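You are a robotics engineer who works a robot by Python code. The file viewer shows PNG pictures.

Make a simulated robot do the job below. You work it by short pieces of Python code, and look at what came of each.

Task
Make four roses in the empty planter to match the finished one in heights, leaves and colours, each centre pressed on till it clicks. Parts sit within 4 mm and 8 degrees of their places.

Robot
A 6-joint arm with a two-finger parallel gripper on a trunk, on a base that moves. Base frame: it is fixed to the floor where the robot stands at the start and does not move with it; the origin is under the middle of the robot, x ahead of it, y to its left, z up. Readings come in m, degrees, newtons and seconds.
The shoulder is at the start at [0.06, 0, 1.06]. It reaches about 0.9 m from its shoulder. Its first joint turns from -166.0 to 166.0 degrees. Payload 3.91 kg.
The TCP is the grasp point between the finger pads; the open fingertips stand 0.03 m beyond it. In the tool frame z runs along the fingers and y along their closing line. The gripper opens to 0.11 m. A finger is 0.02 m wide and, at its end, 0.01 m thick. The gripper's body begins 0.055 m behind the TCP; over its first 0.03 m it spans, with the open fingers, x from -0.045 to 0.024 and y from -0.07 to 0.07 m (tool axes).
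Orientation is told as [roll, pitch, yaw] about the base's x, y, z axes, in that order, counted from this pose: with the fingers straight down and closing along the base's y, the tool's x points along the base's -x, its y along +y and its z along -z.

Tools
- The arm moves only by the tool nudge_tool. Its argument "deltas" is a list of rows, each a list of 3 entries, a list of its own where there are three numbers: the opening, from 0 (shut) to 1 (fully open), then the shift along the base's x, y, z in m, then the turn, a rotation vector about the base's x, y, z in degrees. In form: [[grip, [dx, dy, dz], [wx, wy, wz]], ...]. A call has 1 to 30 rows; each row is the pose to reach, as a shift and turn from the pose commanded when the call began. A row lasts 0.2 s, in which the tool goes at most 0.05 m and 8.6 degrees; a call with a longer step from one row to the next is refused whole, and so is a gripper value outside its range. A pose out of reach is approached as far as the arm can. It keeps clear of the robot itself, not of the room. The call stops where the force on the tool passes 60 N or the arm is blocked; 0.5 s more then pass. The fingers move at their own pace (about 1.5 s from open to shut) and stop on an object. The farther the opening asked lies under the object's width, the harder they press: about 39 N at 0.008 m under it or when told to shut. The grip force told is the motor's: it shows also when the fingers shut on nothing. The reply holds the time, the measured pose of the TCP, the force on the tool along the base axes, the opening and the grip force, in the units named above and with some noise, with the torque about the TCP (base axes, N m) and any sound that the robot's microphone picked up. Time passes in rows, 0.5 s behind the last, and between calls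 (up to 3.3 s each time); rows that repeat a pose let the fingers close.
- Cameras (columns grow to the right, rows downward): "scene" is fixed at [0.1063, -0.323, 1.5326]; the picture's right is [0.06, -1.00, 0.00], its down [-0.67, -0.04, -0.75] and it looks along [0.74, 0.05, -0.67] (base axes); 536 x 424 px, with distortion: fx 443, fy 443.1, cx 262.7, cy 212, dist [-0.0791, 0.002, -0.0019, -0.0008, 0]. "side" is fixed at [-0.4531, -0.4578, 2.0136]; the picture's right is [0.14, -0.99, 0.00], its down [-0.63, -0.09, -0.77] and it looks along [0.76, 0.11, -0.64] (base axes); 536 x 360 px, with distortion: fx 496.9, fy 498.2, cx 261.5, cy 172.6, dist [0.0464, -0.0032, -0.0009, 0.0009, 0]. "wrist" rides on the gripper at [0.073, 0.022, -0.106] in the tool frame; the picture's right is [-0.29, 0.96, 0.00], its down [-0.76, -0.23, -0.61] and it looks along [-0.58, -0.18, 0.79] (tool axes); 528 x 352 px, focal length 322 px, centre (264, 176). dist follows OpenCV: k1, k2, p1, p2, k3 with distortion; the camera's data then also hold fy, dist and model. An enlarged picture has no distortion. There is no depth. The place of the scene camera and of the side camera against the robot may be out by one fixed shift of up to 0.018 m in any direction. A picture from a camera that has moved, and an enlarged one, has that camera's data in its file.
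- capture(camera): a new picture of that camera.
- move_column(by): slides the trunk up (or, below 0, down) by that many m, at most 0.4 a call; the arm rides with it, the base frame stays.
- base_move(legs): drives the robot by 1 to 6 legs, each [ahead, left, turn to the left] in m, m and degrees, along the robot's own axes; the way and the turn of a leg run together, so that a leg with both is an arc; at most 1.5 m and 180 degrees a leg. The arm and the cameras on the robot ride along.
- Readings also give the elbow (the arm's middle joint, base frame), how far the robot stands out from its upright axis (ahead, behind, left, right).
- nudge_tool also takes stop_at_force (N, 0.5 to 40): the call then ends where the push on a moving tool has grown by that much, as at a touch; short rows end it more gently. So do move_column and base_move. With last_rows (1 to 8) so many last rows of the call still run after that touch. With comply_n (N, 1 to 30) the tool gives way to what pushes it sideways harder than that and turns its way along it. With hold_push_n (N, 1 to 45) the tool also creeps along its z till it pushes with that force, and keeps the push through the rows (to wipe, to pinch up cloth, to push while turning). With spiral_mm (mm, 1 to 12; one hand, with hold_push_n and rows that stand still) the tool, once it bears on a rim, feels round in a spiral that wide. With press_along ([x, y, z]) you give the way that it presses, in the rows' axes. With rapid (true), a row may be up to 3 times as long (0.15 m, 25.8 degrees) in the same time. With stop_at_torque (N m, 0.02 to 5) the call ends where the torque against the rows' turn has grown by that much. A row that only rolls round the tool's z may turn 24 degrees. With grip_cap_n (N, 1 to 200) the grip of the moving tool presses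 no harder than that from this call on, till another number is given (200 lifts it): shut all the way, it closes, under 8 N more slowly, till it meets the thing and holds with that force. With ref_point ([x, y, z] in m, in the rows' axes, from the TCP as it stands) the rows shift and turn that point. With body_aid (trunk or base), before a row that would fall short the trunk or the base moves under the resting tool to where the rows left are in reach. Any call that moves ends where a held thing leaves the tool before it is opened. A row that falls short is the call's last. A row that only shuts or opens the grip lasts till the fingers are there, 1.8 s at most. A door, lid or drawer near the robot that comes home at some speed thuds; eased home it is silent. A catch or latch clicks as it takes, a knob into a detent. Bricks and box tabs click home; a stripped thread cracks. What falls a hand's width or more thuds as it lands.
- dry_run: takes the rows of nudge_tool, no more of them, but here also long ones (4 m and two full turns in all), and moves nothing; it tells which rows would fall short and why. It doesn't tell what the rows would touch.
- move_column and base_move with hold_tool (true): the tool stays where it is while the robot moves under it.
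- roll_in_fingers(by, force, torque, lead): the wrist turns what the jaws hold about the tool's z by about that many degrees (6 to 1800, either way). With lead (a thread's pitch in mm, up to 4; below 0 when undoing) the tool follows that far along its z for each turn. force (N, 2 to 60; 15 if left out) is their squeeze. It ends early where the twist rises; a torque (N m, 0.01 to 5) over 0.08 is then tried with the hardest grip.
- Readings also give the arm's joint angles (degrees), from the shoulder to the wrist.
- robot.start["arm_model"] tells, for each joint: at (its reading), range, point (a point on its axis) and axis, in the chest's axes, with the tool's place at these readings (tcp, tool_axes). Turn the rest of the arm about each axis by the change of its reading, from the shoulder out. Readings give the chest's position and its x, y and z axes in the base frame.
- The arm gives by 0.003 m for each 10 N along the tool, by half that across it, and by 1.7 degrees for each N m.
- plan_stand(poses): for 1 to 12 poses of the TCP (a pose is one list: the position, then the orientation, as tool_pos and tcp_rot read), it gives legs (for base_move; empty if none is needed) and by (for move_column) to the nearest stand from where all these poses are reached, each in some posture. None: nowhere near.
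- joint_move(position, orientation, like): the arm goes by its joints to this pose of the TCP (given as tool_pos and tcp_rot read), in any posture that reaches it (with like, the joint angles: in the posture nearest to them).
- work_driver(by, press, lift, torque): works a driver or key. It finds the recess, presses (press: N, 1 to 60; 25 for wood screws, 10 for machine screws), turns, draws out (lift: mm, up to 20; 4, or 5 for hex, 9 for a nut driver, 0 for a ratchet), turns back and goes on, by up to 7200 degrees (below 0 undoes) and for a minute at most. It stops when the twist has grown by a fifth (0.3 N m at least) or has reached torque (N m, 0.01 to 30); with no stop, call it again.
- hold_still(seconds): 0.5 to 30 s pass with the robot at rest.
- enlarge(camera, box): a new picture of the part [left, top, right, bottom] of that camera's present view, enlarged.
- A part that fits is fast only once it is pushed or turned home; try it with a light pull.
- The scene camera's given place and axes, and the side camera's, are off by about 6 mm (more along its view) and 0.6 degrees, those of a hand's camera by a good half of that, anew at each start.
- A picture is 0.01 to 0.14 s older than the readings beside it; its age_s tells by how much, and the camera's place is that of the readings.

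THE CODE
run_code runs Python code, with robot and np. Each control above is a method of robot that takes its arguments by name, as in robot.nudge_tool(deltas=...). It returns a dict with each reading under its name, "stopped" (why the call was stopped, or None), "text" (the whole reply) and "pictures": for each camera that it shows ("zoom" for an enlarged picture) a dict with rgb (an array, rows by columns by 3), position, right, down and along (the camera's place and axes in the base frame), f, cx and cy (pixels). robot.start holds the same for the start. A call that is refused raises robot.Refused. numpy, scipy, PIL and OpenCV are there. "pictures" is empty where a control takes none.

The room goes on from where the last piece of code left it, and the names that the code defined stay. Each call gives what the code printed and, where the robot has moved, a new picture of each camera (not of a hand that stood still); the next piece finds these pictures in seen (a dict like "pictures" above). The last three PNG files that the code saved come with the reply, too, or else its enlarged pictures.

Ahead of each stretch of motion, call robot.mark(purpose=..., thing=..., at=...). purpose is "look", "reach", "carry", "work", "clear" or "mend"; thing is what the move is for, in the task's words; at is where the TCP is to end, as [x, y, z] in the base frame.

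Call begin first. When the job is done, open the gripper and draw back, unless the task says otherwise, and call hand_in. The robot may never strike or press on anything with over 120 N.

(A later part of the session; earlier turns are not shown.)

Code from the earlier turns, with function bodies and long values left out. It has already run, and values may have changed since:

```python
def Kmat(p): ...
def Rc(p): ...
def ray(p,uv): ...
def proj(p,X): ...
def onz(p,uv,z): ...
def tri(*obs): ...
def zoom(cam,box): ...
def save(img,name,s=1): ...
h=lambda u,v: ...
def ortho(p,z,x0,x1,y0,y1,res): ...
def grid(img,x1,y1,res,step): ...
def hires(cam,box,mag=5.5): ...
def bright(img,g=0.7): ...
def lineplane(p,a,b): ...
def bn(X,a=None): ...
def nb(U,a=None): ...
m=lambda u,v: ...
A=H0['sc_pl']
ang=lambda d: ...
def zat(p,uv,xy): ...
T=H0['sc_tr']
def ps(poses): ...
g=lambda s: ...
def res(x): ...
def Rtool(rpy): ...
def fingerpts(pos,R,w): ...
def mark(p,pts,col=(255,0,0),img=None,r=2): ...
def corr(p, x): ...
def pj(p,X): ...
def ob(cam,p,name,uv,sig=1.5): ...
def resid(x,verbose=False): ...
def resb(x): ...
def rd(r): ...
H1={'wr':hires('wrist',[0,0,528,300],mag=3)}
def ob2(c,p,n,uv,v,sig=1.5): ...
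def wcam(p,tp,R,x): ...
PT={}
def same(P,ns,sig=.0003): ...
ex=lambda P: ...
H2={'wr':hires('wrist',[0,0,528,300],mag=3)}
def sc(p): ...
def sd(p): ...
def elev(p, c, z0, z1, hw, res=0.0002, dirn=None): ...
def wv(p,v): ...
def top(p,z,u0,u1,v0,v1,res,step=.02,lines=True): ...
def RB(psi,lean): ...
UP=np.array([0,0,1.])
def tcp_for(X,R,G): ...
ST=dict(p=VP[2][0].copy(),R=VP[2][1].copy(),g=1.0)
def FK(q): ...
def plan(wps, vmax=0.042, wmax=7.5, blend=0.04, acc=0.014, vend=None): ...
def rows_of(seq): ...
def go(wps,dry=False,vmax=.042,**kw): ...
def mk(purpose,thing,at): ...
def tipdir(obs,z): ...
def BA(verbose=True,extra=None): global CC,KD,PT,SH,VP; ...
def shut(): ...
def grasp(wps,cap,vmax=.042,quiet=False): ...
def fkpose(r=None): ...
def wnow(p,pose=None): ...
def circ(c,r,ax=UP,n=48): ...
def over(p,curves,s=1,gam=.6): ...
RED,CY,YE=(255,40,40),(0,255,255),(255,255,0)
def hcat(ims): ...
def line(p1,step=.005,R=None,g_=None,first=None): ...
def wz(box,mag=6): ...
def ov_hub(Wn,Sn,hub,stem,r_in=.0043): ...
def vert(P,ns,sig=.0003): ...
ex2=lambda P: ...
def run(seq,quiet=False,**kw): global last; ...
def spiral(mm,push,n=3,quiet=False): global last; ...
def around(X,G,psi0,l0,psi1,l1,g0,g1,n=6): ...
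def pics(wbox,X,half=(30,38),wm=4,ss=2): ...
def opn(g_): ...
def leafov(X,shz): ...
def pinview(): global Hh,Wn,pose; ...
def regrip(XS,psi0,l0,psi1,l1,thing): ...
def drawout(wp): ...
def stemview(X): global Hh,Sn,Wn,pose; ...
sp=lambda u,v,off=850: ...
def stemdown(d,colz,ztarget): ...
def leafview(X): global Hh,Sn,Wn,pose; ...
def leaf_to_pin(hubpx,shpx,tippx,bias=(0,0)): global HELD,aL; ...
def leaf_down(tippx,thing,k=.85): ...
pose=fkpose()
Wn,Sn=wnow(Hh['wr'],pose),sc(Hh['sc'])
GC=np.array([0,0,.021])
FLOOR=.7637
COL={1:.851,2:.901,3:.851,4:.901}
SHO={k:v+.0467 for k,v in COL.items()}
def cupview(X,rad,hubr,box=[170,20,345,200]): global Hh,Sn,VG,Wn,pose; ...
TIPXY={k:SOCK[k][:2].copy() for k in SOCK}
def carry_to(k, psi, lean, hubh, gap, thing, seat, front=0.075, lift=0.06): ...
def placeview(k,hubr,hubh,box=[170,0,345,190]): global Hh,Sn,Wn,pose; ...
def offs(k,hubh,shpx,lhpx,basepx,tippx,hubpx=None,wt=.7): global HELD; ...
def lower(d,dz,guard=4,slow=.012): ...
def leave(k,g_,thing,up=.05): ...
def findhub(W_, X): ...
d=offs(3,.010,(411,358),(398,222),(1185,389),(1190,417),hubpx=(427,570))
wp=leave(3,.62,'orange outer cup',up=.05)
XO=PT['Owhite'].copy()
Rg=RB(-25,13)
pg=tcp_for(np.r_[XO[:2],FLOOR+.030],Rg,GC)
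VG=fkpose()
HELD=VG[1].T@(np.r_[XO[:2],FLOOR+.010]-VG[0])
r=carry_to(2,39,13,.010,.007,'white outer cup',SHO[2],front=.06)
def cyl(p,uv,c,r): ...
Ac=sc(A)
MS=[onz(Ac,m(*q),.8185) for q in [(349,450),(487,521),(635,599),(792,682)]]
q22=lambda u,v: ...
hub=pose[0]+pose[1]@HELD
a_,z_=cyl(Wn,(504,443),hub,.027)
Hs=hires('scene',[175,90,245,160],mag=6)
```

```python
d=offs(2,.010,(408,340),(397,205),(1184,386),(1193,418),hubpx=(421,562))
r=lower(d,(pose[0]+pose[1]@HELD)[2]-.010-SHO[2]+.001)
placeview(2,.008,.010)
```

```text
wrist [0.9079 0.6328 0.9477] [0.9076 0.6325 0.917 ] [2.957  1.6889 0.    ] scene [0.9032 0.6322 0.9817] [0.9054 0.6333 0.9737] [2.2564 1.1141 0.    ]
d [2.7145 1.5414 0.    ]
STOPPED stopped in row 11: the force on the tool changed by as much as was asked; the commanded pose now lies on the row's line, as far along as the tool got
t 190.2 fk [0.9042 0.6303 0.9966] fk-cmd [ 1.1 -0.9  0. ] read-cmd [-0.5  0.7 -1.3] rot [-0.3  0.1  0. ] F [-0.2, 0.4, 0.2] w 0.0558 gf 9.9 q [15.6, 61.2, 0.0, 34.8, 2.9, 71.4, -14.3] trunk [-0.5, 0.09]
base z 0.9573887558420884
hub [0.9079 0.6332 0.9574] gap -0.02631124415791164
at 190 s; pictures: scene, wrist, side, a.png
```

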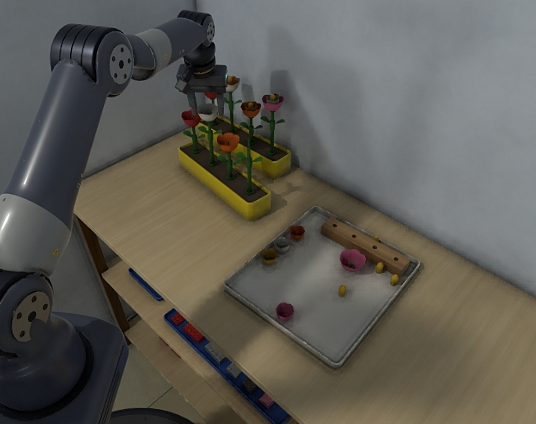

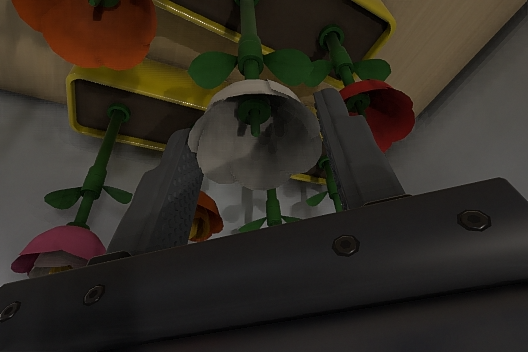

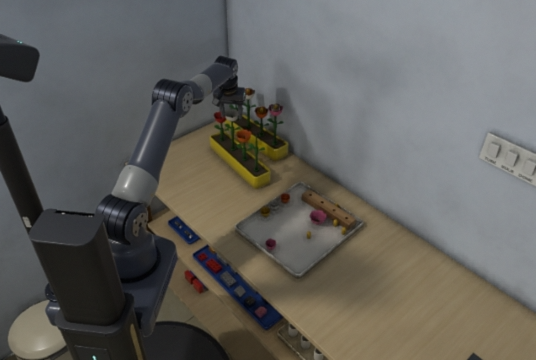

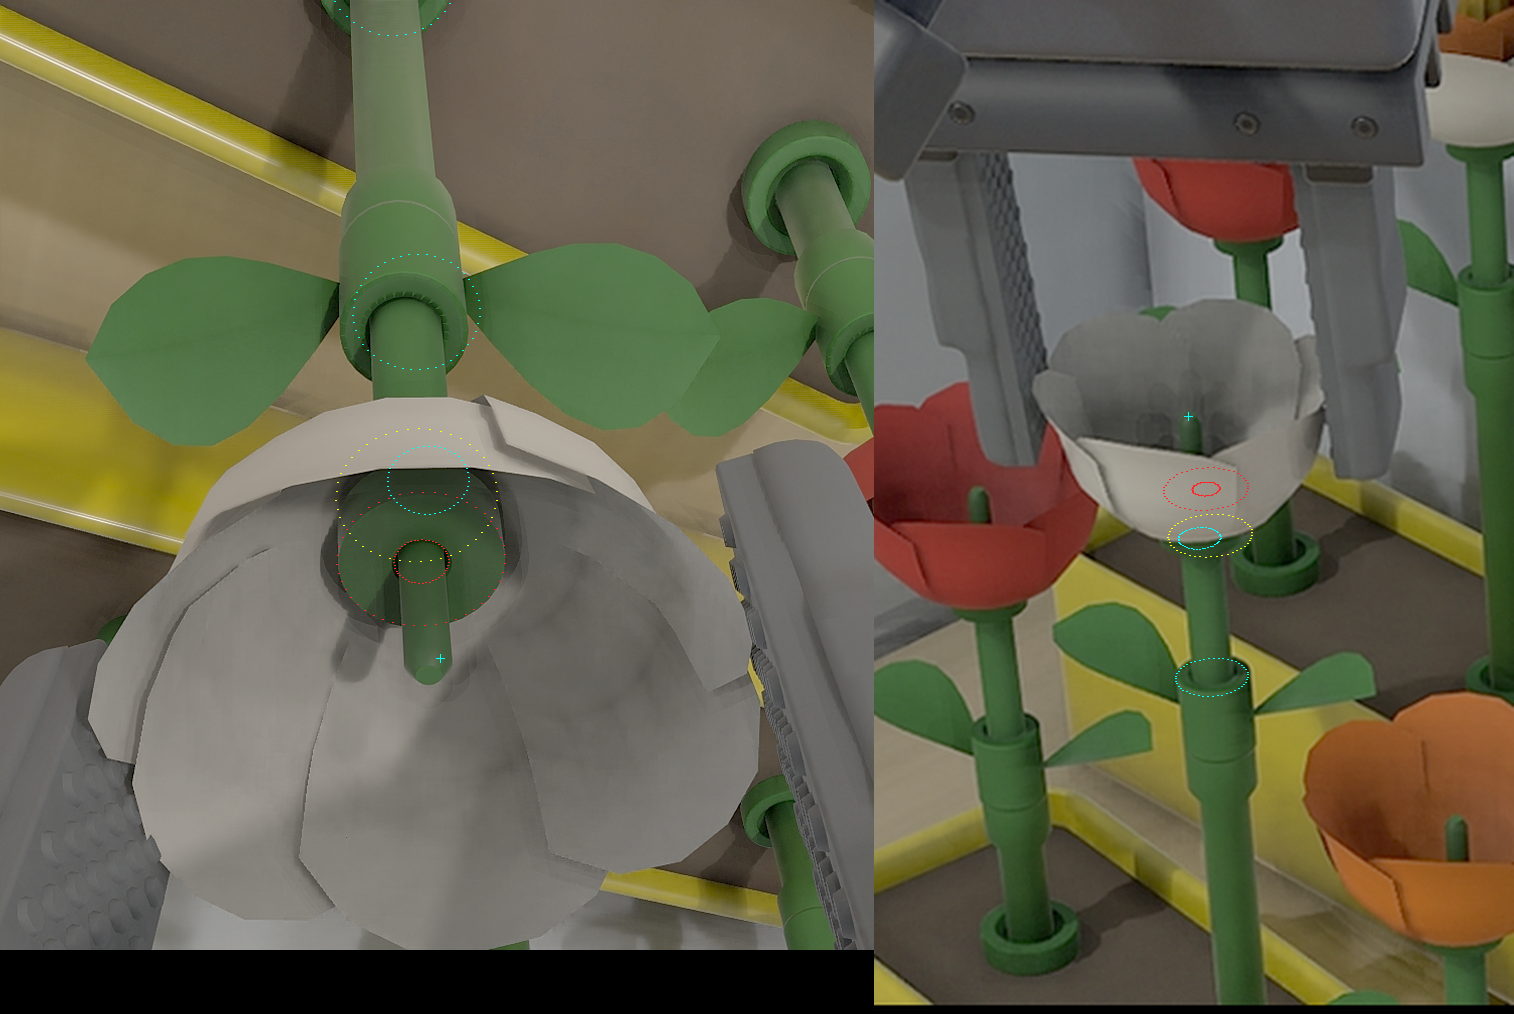

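```python
wp=leave(2,.64,'white outer cup',up=.04)
XO=PT['Opink'].copy();Rg=RB(-5,13);pg=tcp_for(np.r_[XO[:2],FLOOR+.030],Rg,GC)
mk('reach','pink outer cup',pg)
r=grasp(wp+[(nb([.81,.42,1.0]),RB(15,13),.63,.08),(pg+UP*.11+nb([-.01,.02,0]),Rg,.63,.06),(pg+UP*.05,Rg,.63,.03),(pg,Rg,.63)],12)
cupview(XO,.028,.008)
```

```text
t 197.1 fk [0.8957 0.1631 0.8148] fk-cmd [-1.2  0.6  0.6] read-cmd [-1.2  2.2  0.6] rot [-0.1  0.3 -0. ] F [0.7, 1.0, 0.0] w 0.0548 gf 10.7 q [57.2, 66.5, 0.0, 58.6, 3.3, 42.3, -13.4] trunk [-0.5, 0.09]
['mean force: [0.06, 0.12, -0.12]']
at 197 s; pictures: scene, wrist, side, a.png
```

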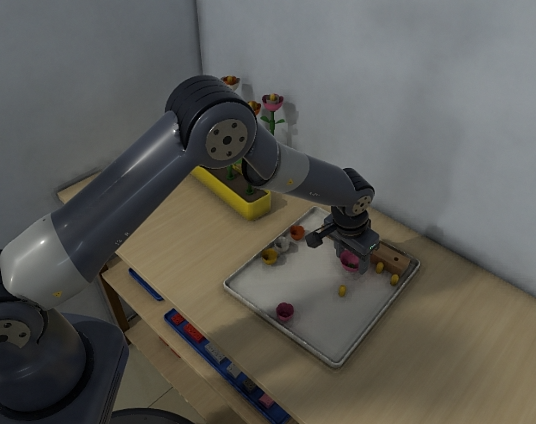

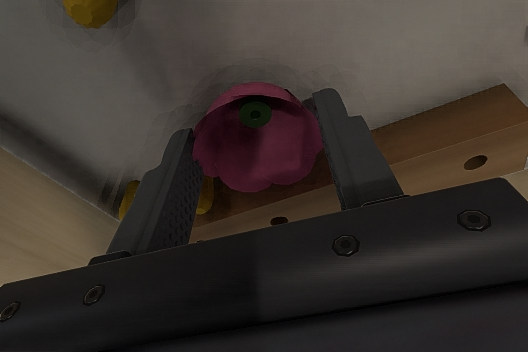

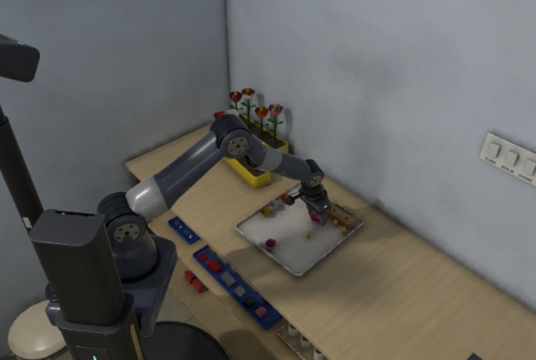

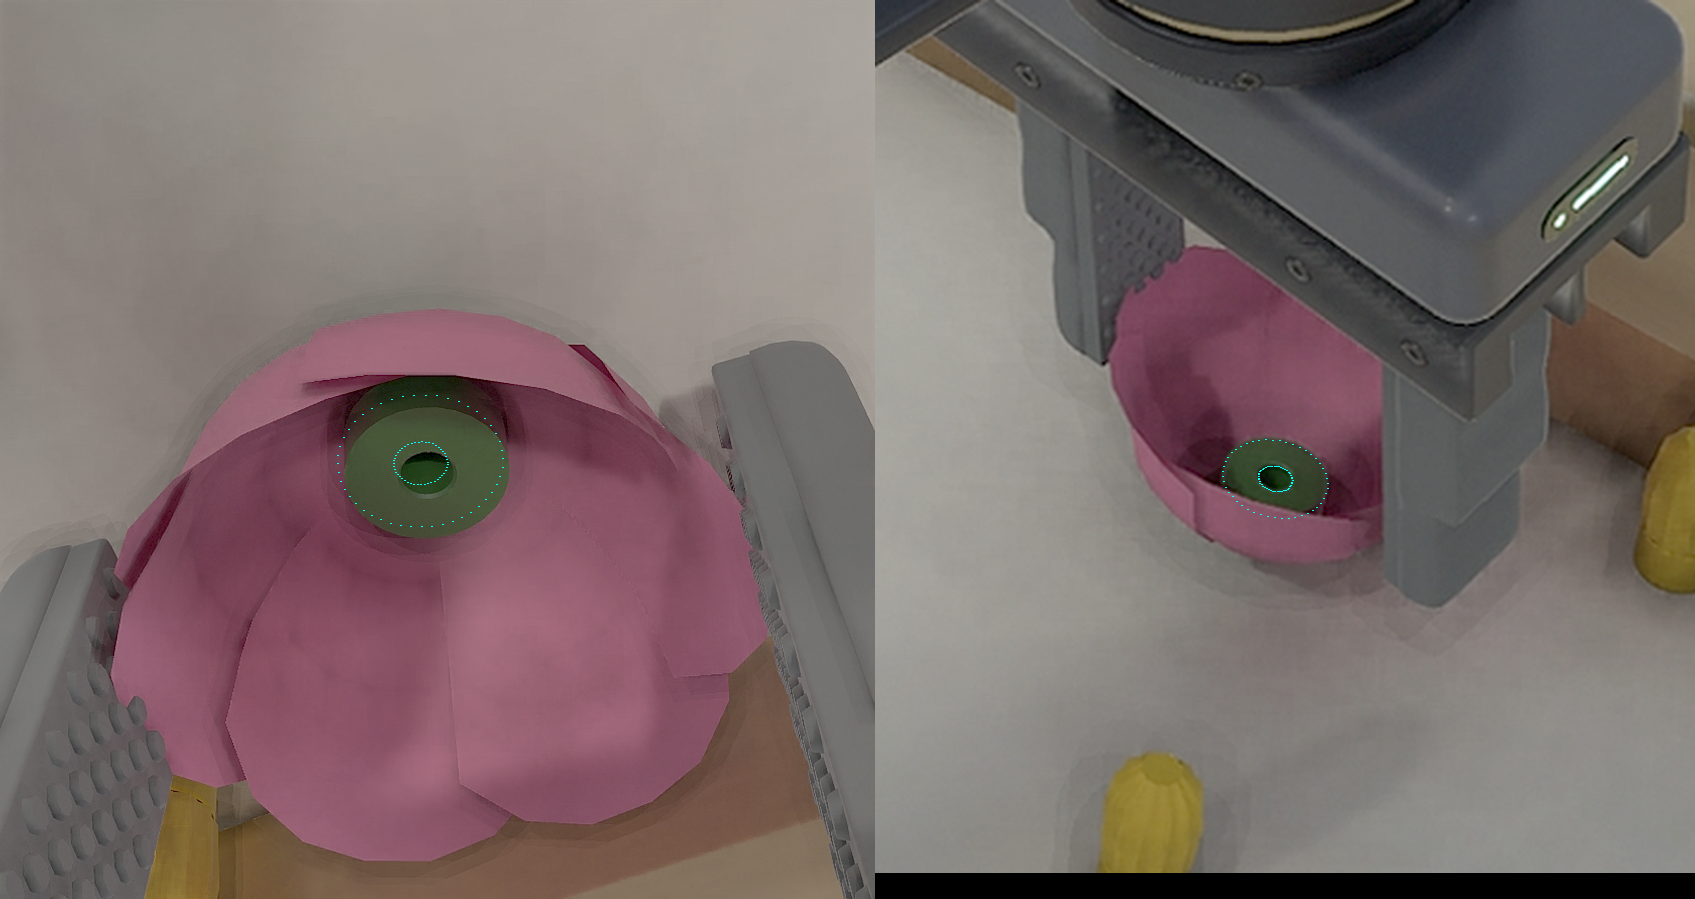

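```python
HELD=VG[1].T@(onz(Wn,(427,473),FLOOR+.010)-VG[0]);print(HELD)
r=carry_to(4,-7,13,.010,.007,'pink outer cup',SHO[4])
placeview(4,.008,.010)
```

```text
[ 0.0017 -0.0001  0.0418]
t 200.4 fk [0.884  0.4755 1.032 ] fk-cmd [1.3 0.7 0.2] read-cmd [ 0.5  1.6 -0.4] rot [-0.1 -0.  -0.1] F [0.3, 0.0, -1.3] w 0.0548 gf 10.9 q [25.4, 46.4, 0.0, 55.9, -5.6, 65.7, 24.5] trunk [-0.5, 0.09]
hub [0.8917 0.4743 0.9909] gap 0.007206532872043647
at 200 s; pictures: scene, wrist, side, a.png
```

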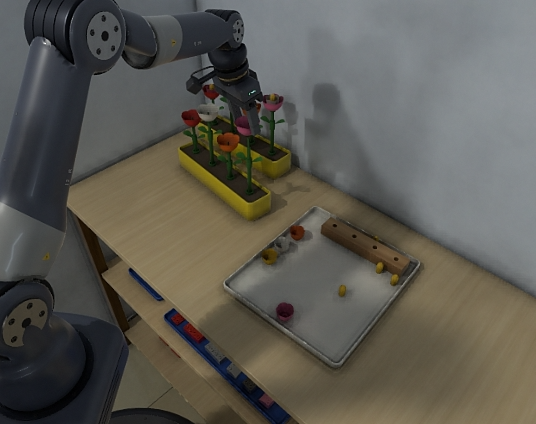

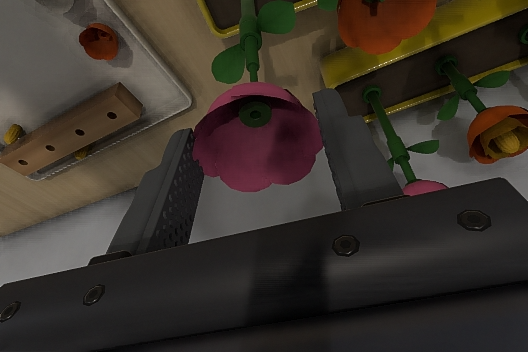

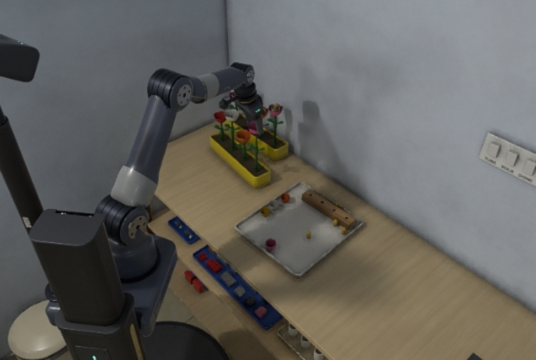

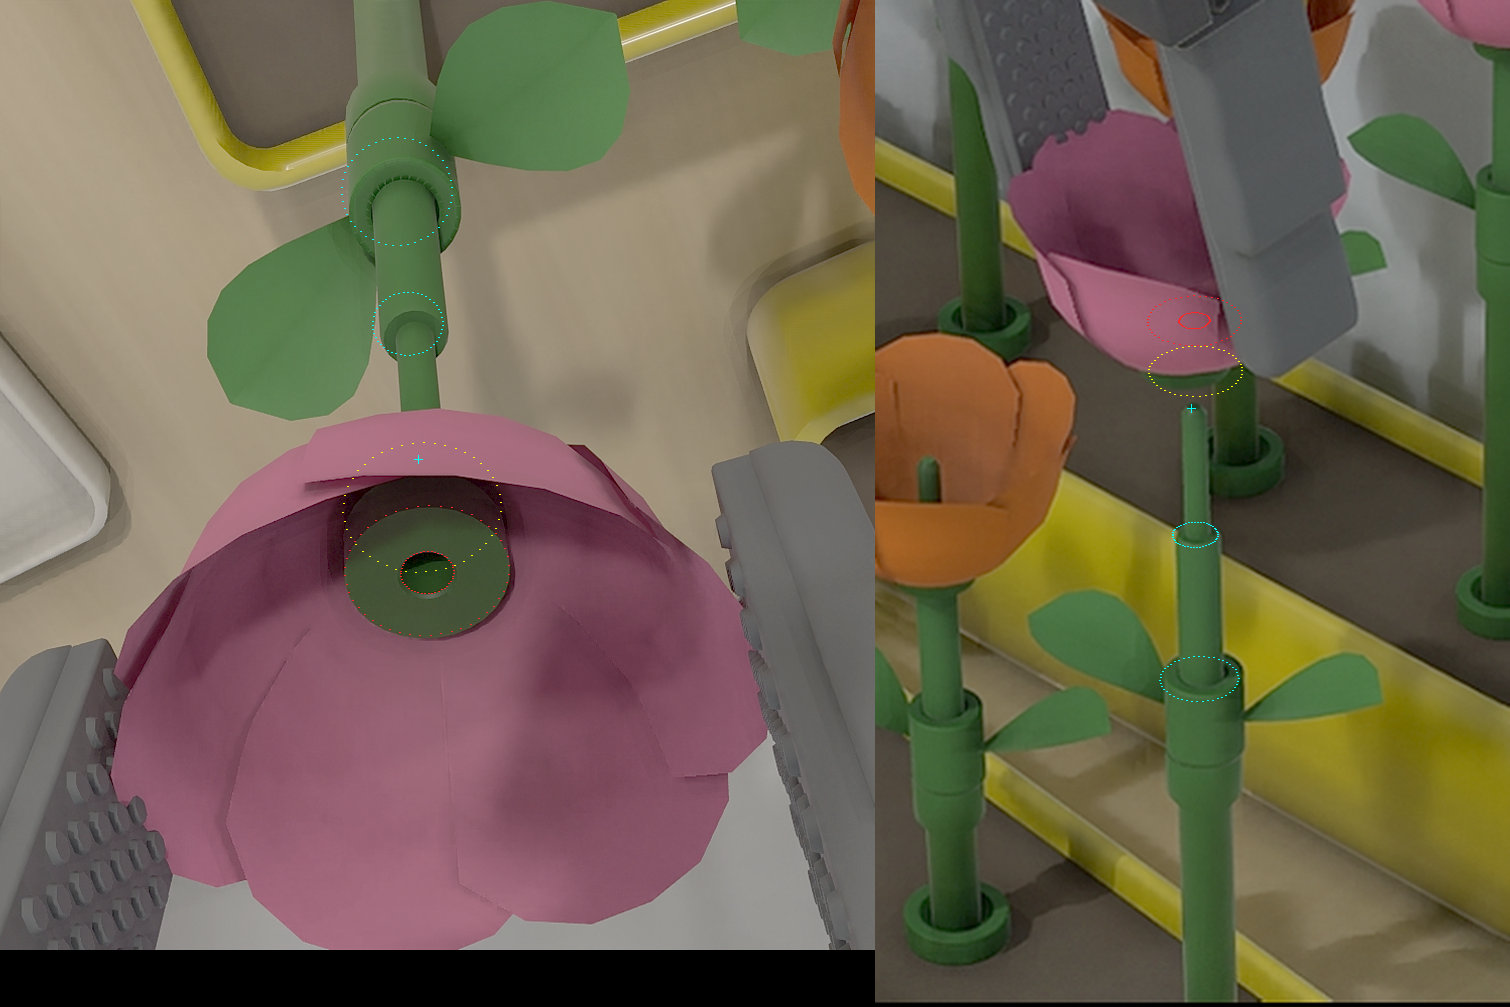

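```python
d=offs(4,.010,(413,341),(405,210),(1190,367),(1193,408),hubpx=(427,573))
r=lower(d,(pose[0]+pose[1]@HELD)[2]-.010-SHO[4]+.0005)
placeview(4,.008,.010)
```

```text
wrist [0.8931 0.4744 0.9477] [0.8934 0.4747 0.917 ] [ 1.229  -0.0815  0.    ] scene [0.892  0.4759 0.9809] [0.8911 0.4745 0.9737] [-0.8982 -1.4202  0.    ]
d [ 0.499  -0.3967  0.    ]
STOPPED stopped in row 7: the force on the tool changed by as much as was asked; the commanded pose now lies on the row's line, as far along as the tool got
t 202.4 fk [0.8836 0.4745 1.0224] fk-cmd [0.3 0.1 0. ] read-cmd [ 0.4  0.4 -0.1] rot [-0.1 -0.  -0.1] F [0.2, 0.4, -0.7] w 0.0548 gf 11.0 q [25.5, 46.8, 0.0, 56.9, -5.6, 64.3, 24.5] trunk [-0.5, 0.09]
base z 0.9813543302804728
hub [0.8913 0.4734 0.9814] gap -0.0023456697195272103
at 202 s; pictures: scene, wrist, side, a.png
```

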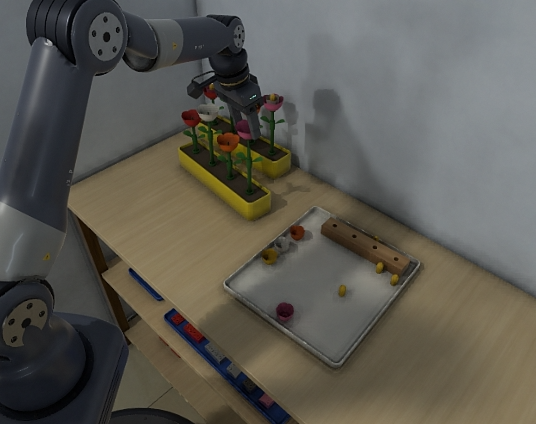

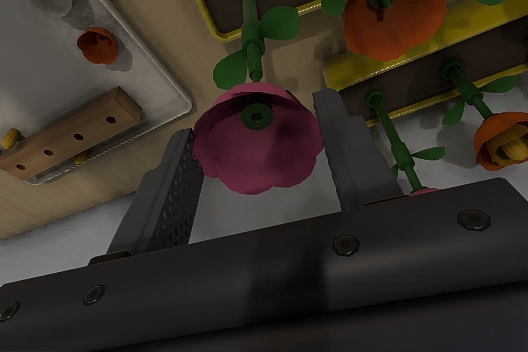

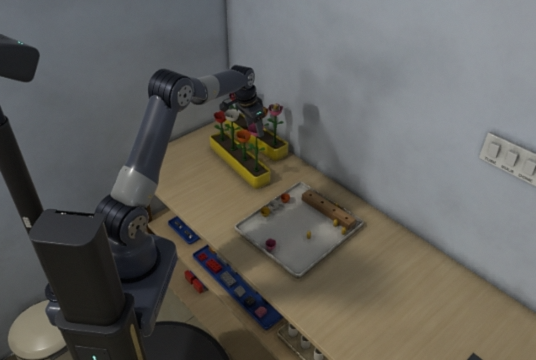

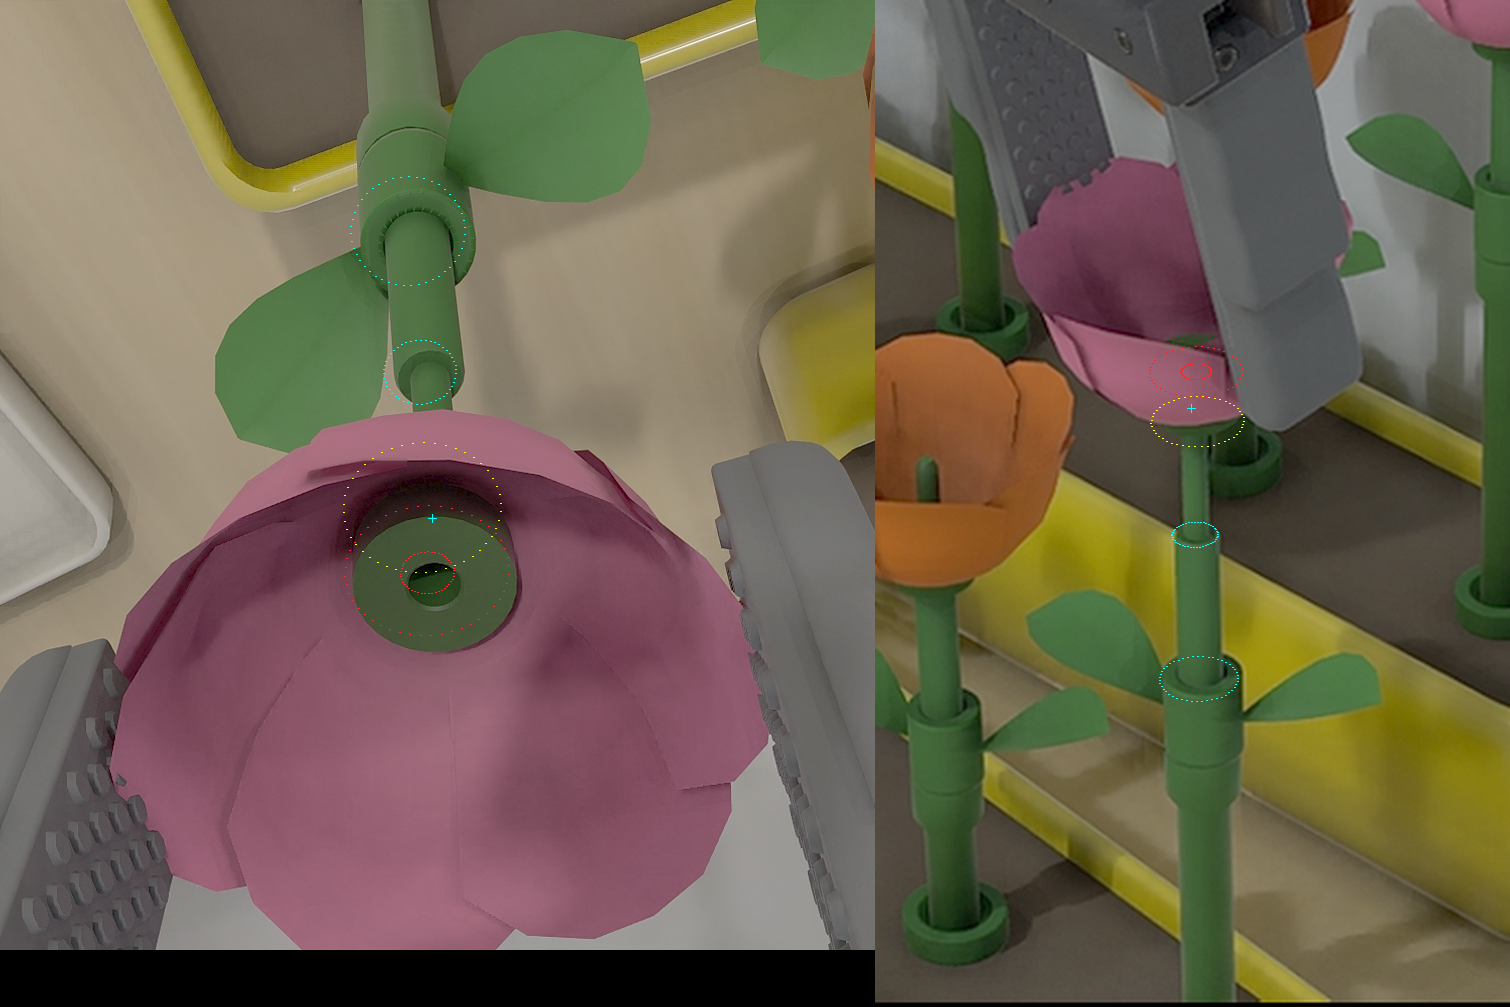

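```python
hub0=pose[0]+pose[1]@HELD
hub=onz(Wn,(434,584),hub0[2]);s_=onz(Wn,(430,382),SHO[4]);l_=onz(Wn,(418,243),COL[4]+.016)
print(bn(hub0),bn(hub),bn(s_),bn(l_),pose[1].T@(s_-hub)*1000,bn(s_-hub)*1000)
H8={'wr':wz([225,60,290,135]),'sc':hires('scene',[225,108,268,150],mag=6),'sd':hires('side',[225,105,275,150],mag=6)}
cv=[(circ(hub,.008),RED),(circ(hub,.0026),RED)]
save(hcat([over(wnow(H8['wr'],pose),cv,1.6,.5),over(sc(H8['sc']),[],2.8),over(sd(H8['sd']),[],2.4)]),'a.png')
```

```text
[0.8913 0.4734 0.9814] [0.8928 0.4734 0.9814] [0.8926 0.4751 0.9477] [0.8928 0.4751 0.917 ] [ 8.0773  1.6283 32.6725] [ -0.2572   1.6444 -33.6543]
at 202 s; pictures: none, as the robot has not moved
```

```python
save(hcat([over(wnow(H8['wr'],pose),cv,1.6,.5),over(sc(H8['sc']),[],2.8),over(sd(H8['sd']),[],2.4)]),'b2.png')
import os;print(os.getcwd(),[f for f in os.listdir('.') if f.endswith('2.png')][:5])
```

```text
/workdir/runs/start0 ['b2.png']
at 202 s; pictures: none, as the robot has not moved
```

View /workdir/runs/start0/b2.png

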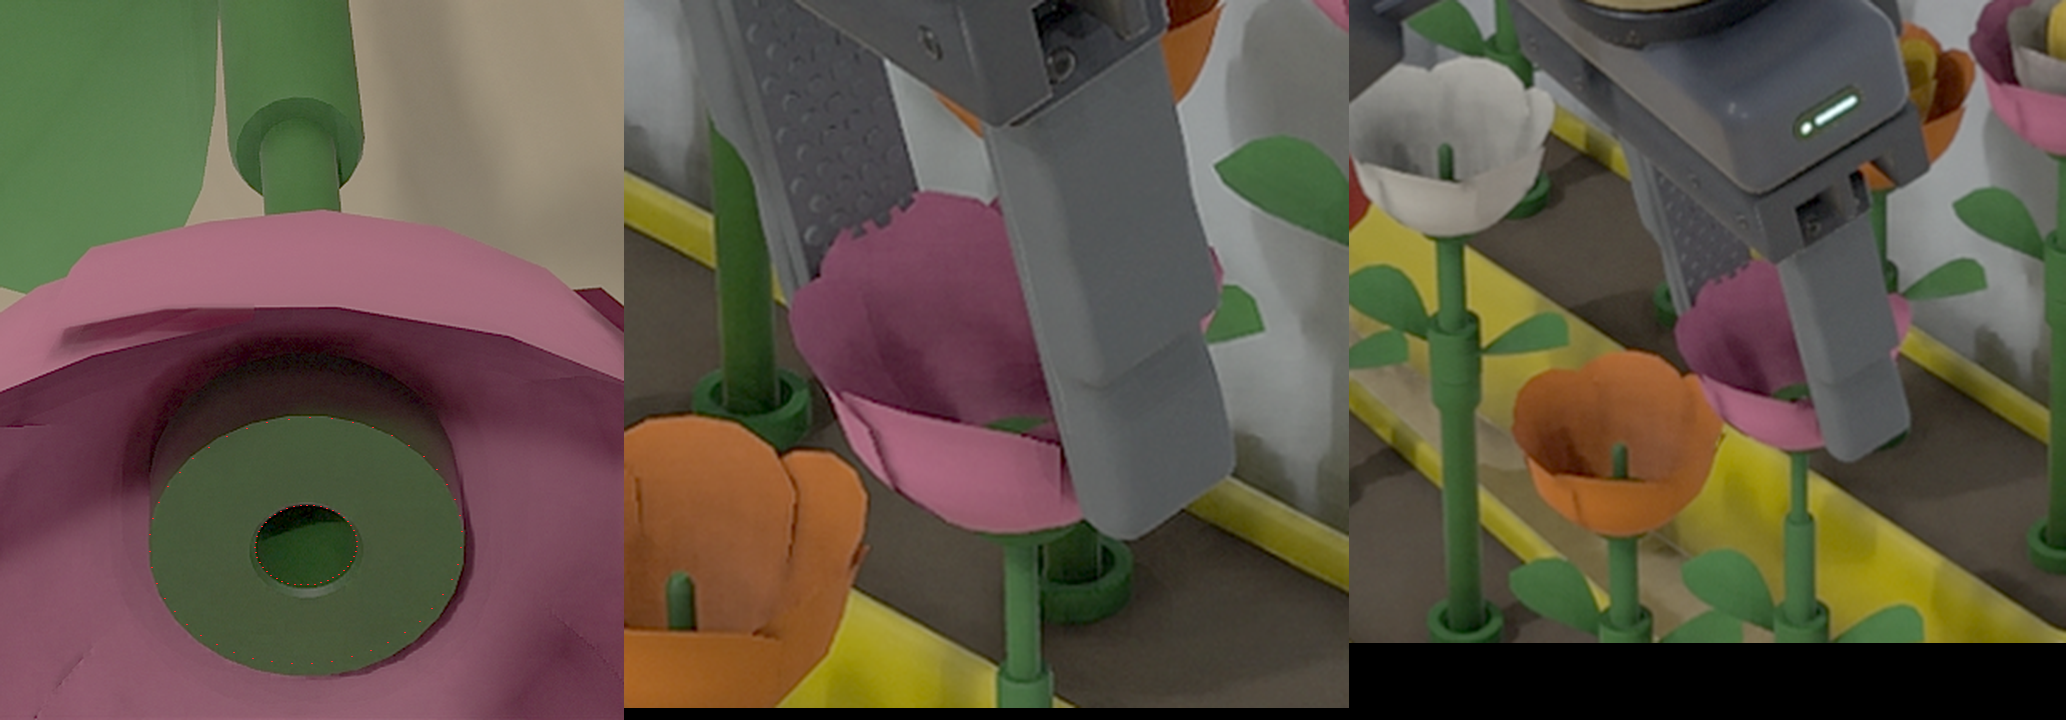

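```python
fw=nb([np.cos(np.radians(-7)),np.sin(np.radians(-7)),0])
base=hub-UP*.010+fw*.0007;tip=s_+(s_-l_)*.026/.0307*.5;d=np.r_[(tip-base)[:2],0];print(bn(d)*1000)
Bt=pose[1].T@(base-pose[0]);Bc=ST['p']+ST['R']@Bt
R2=RB(-7,9.5);HELD=pose[1].T@(hub-pose[0])
seq=[(tcp_for(Bc+UP*.002+d*.3,RB(-7,12),Bt),RB(-7,12),0),(tcp_for(Bc+UP*.0025+d*.8,R2,Bt),R2,0),(tcp_for(Bc+UP*.002+d,R2,Bt),R2,0)]
mk('mend','pink outer cup',seq[-1][0]-UP*.026)
p_=seq[-1][0];seq+=[(p_-UP*z,R2,0) for z in(.001,.003,.005,.008,.012,.016,.020,.024,.0262)]
r=run(seq,stop_at_force=4)
placeview(4,.008,.010)
```

```text
[-1.0444  1.7074  0.    ]
STOPPED stopped in row 7: the force on the tool changed by as much as was asked; the commanded pose now lies on the row's line, as far along as the tool got
t 204.4 fk [0.8864 0.4763 1.0233] fk-cmd [1.  0.6 0. ] read-cmd [ 0.7  1.9 -1.1] rot [-0.2  0.2 -0.1] F [-1.2, 0.1, -0.1] w 0.0548 gf 11.0 q [25.8, 49.1, 0.0, 52.2, -4.1, 70.0, 23.4] trunk [-0.5, 0.09]
hub [0.893  0.4754 0.9818] gap -0.0019145982239822112
at 204 s; pictures: scene, wrist, side, a.png
```

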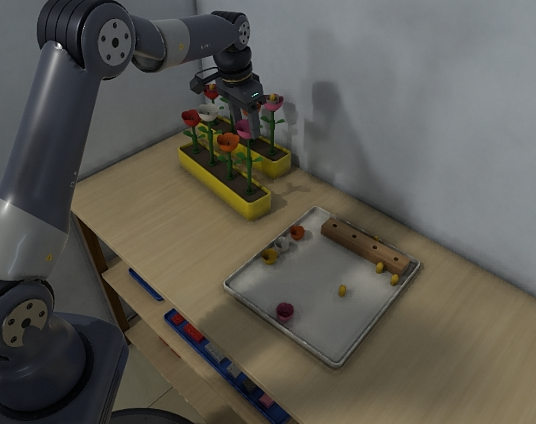

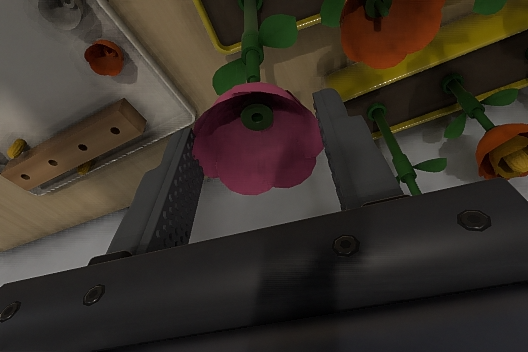

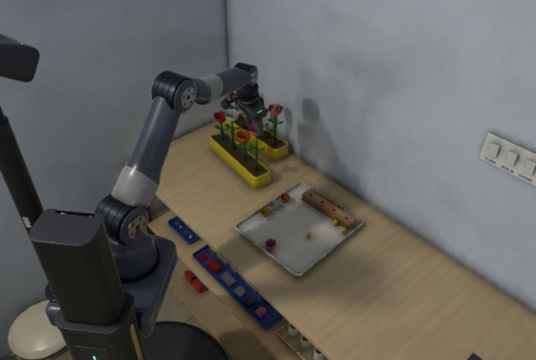

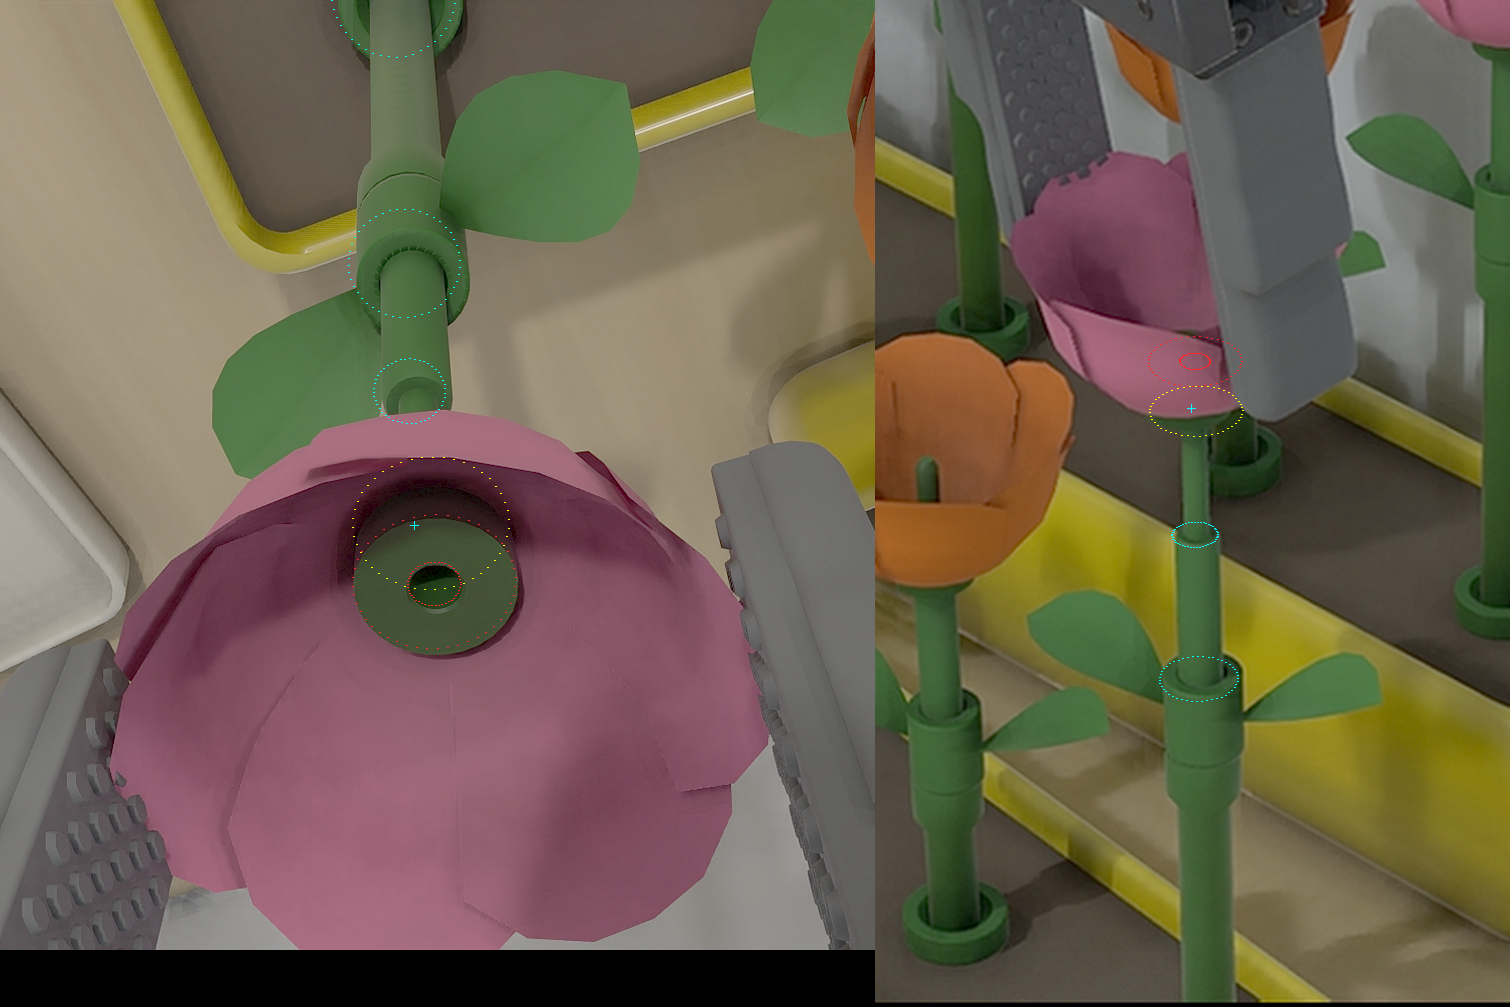

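```python
H8={'wr':wz([228,45,285,135]),'sc':hires('scene',[232,120,262,150],mag=6)}
W8,S8=wnow(H8['wr'],pose),sc(H8['sc']);hub=pose[0]+pose[1]@HELD
save(hcat([over(W8,[],1.7,.5),over(S8,[],5,.5)]),'a.png')
```

```text
at 204 s; pictures: a.png
```

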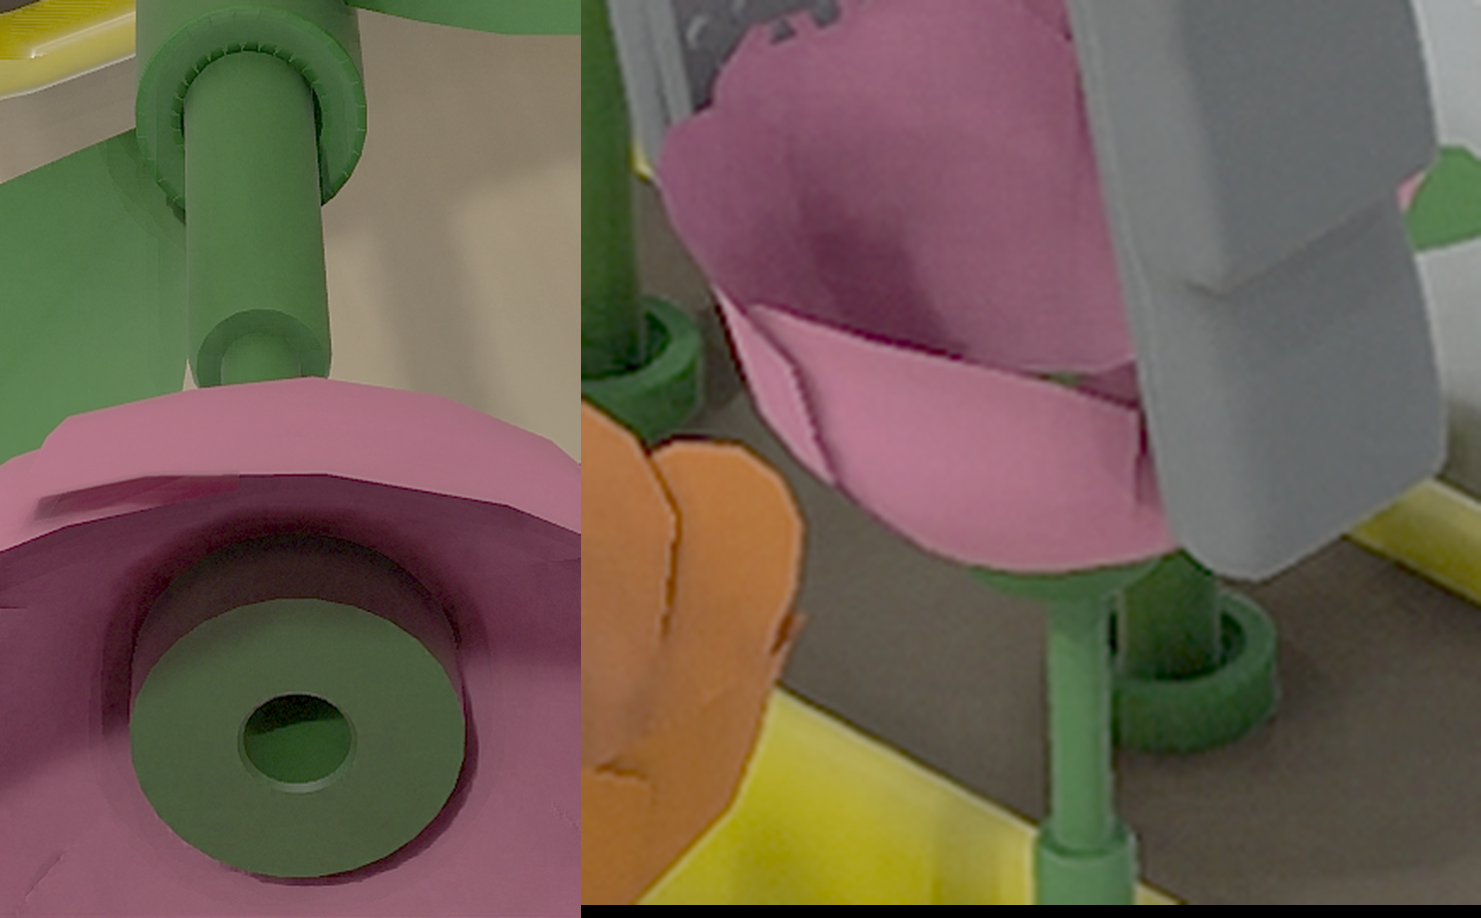

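```python
p_=ST['p']+nb([0,-.0006,0])
seq=[(p_+UP*.001,R2,0),(p_+UP*.001,R2,0)]+[(p_-UP*z,R2,0) for z in(0,.002,.004,.007,.011,.015,.019,.023,.0255)]
r=run(seq,stop_at_force=4)
placeview(4,.008,.010)
```

```text
t 207.0 fk [0.8865 0.4741 0.9974] fk-cmd [ 1.1 -0.9 -0.4] read-cmd [ 0.9  0.4 -1.2] rot [-0.2  0.3 -0.1] F [0.4, -0.4, -0.5] w 0.0548 gf 11.2 q [26.0, 50.5, 0.0, 54.3, -4.2, 66.6, 23.5] trunk [-0.5, 0.09]
hub [0.8931 0.4732 0.9558] gap -0.027866324814980525
at 207 s; pictures: scene, wrist, side, a.png
```

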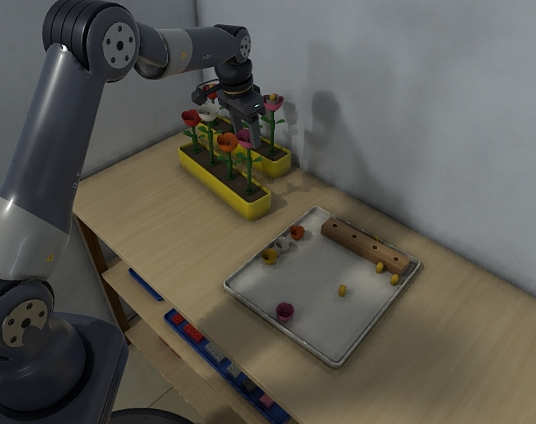

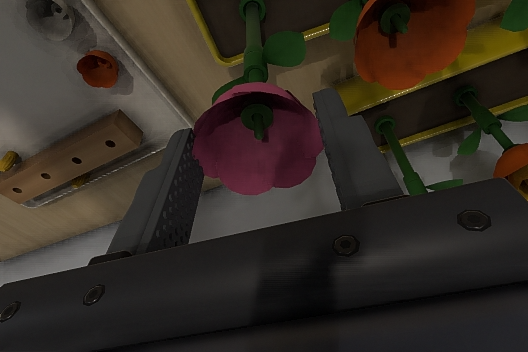

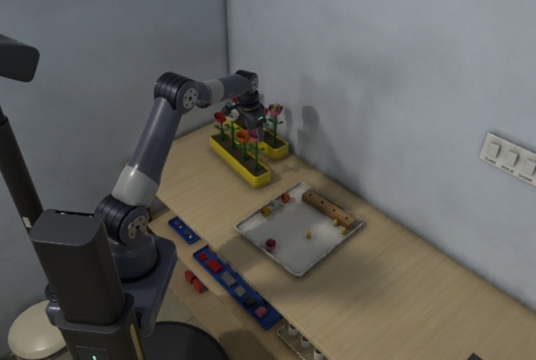

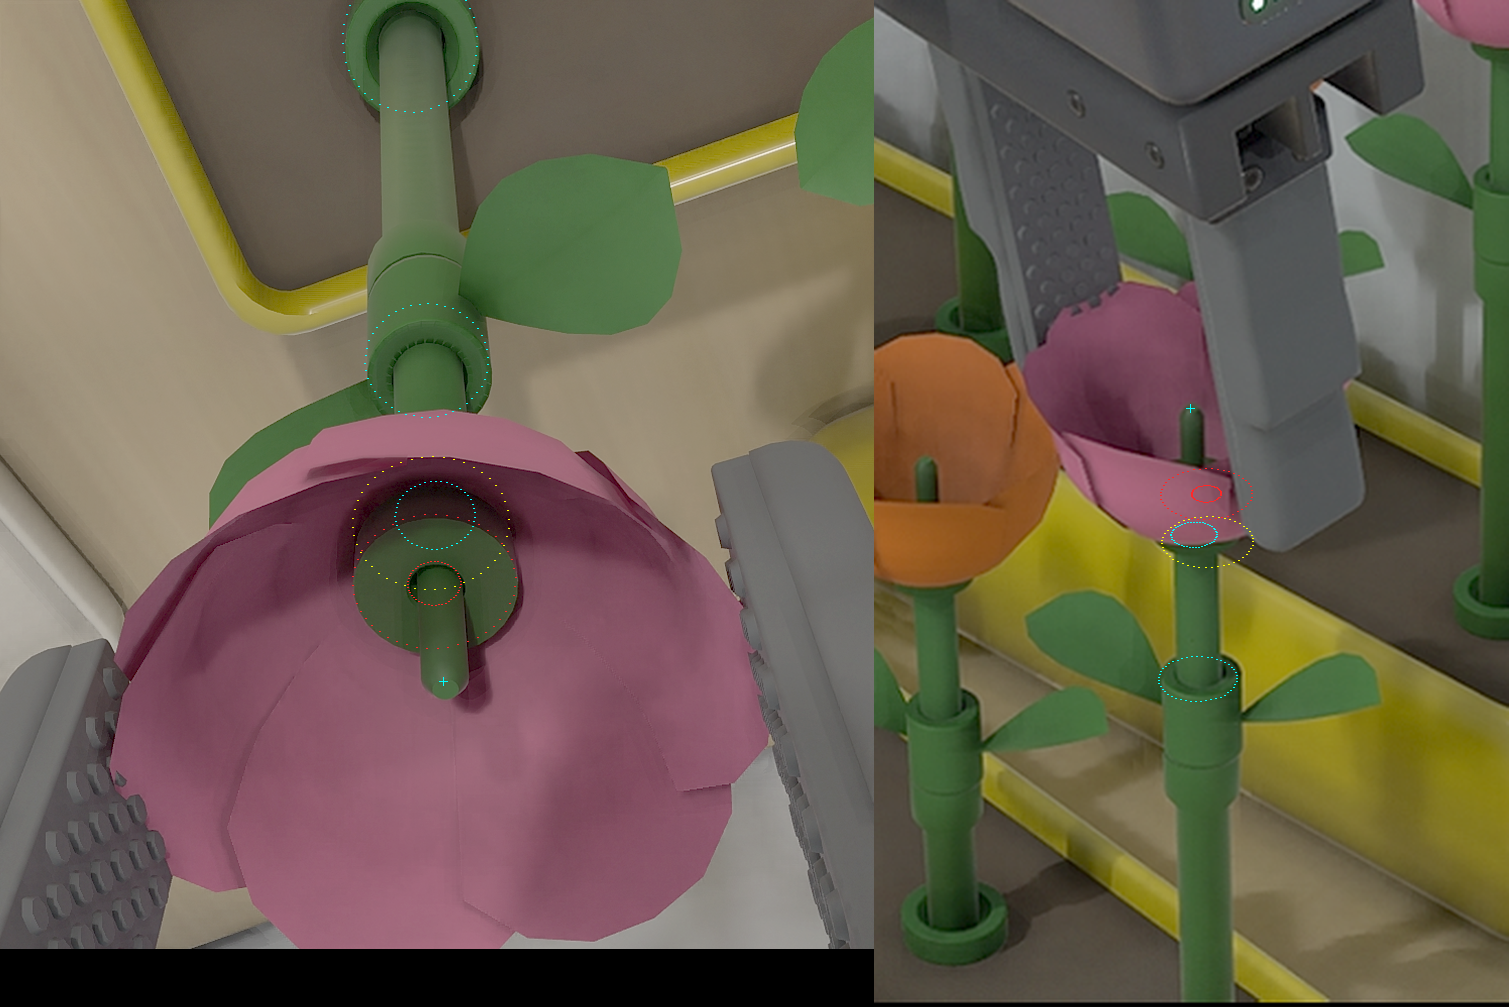

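```python
W2=wv(H2['wr'],2);zi=.7717
IN={'mag':np.r_[PT['Imag'][:2],zi],'yel':onz(W2,(587,293),zi),'white':onz(W2,(569,383),zi),'orange':onz(W2,(536,465),zi)}
print({k:bn(v) for k,v in IN.items()},bn(PT['Imag']),bn(tri((W2,(587,293)),(sc(T),(303,442)),(wv(H1['wr'],1),(731,524)))[0]))
GI=np.array([0,0,.025])
wp=leave(4,.63,'pink outer cup',up=.04)
XO=IN['mag'];Rg=RB(40,14);pg=tcp_for(np.r_[XO[:2],FLOOR+.0245],Rg,GI)
mk('reach','magenta inner cup',pg)
wp[0]=wp[0][:3]+(.015,)
r=grasp(wp+[(nb([.83,.39,1.03]),RB(5,12),.55,.05),(pg+UP*.12+nb([.02,.03,0]),Rg,.44,.07),(pg+UP*.05,Rg,.44,.03),(pg,Rg,.44)],12)
cupview(XO,.0175,.006)
```

```text
{'mag': array([0.7012, 0.1801, 0.7717]), 'yel': array([0.7871, 0.3059, 0.7717]), 'white': array([0.8347, 0.3114, 0.7717]), 'orange': array([0.887 , 0.3093, 0.7717])} [0.7012 0.1801 0.7724] [0.7872 0.3053 0.7737]
t 213.2 fk [0.6972 0.1779 0.8117] fk-cmd [ 0.6  1.7 -0.8] read-cmd [0.2 1.9 0.7] rot [-0.1 -0.1 -0.3] F [-0.5, -0.2, 1.7] w 0.0357 gf 10.1 q [67.7, 50.5, 0.0, 98.7, 28.4, 27.9, -91.3] trunk [-0.5, 0.09]
['mean force: [0.01, 0.06, 0.43]']
at 213 s; pictures: scene, wrist, side, a.png
```

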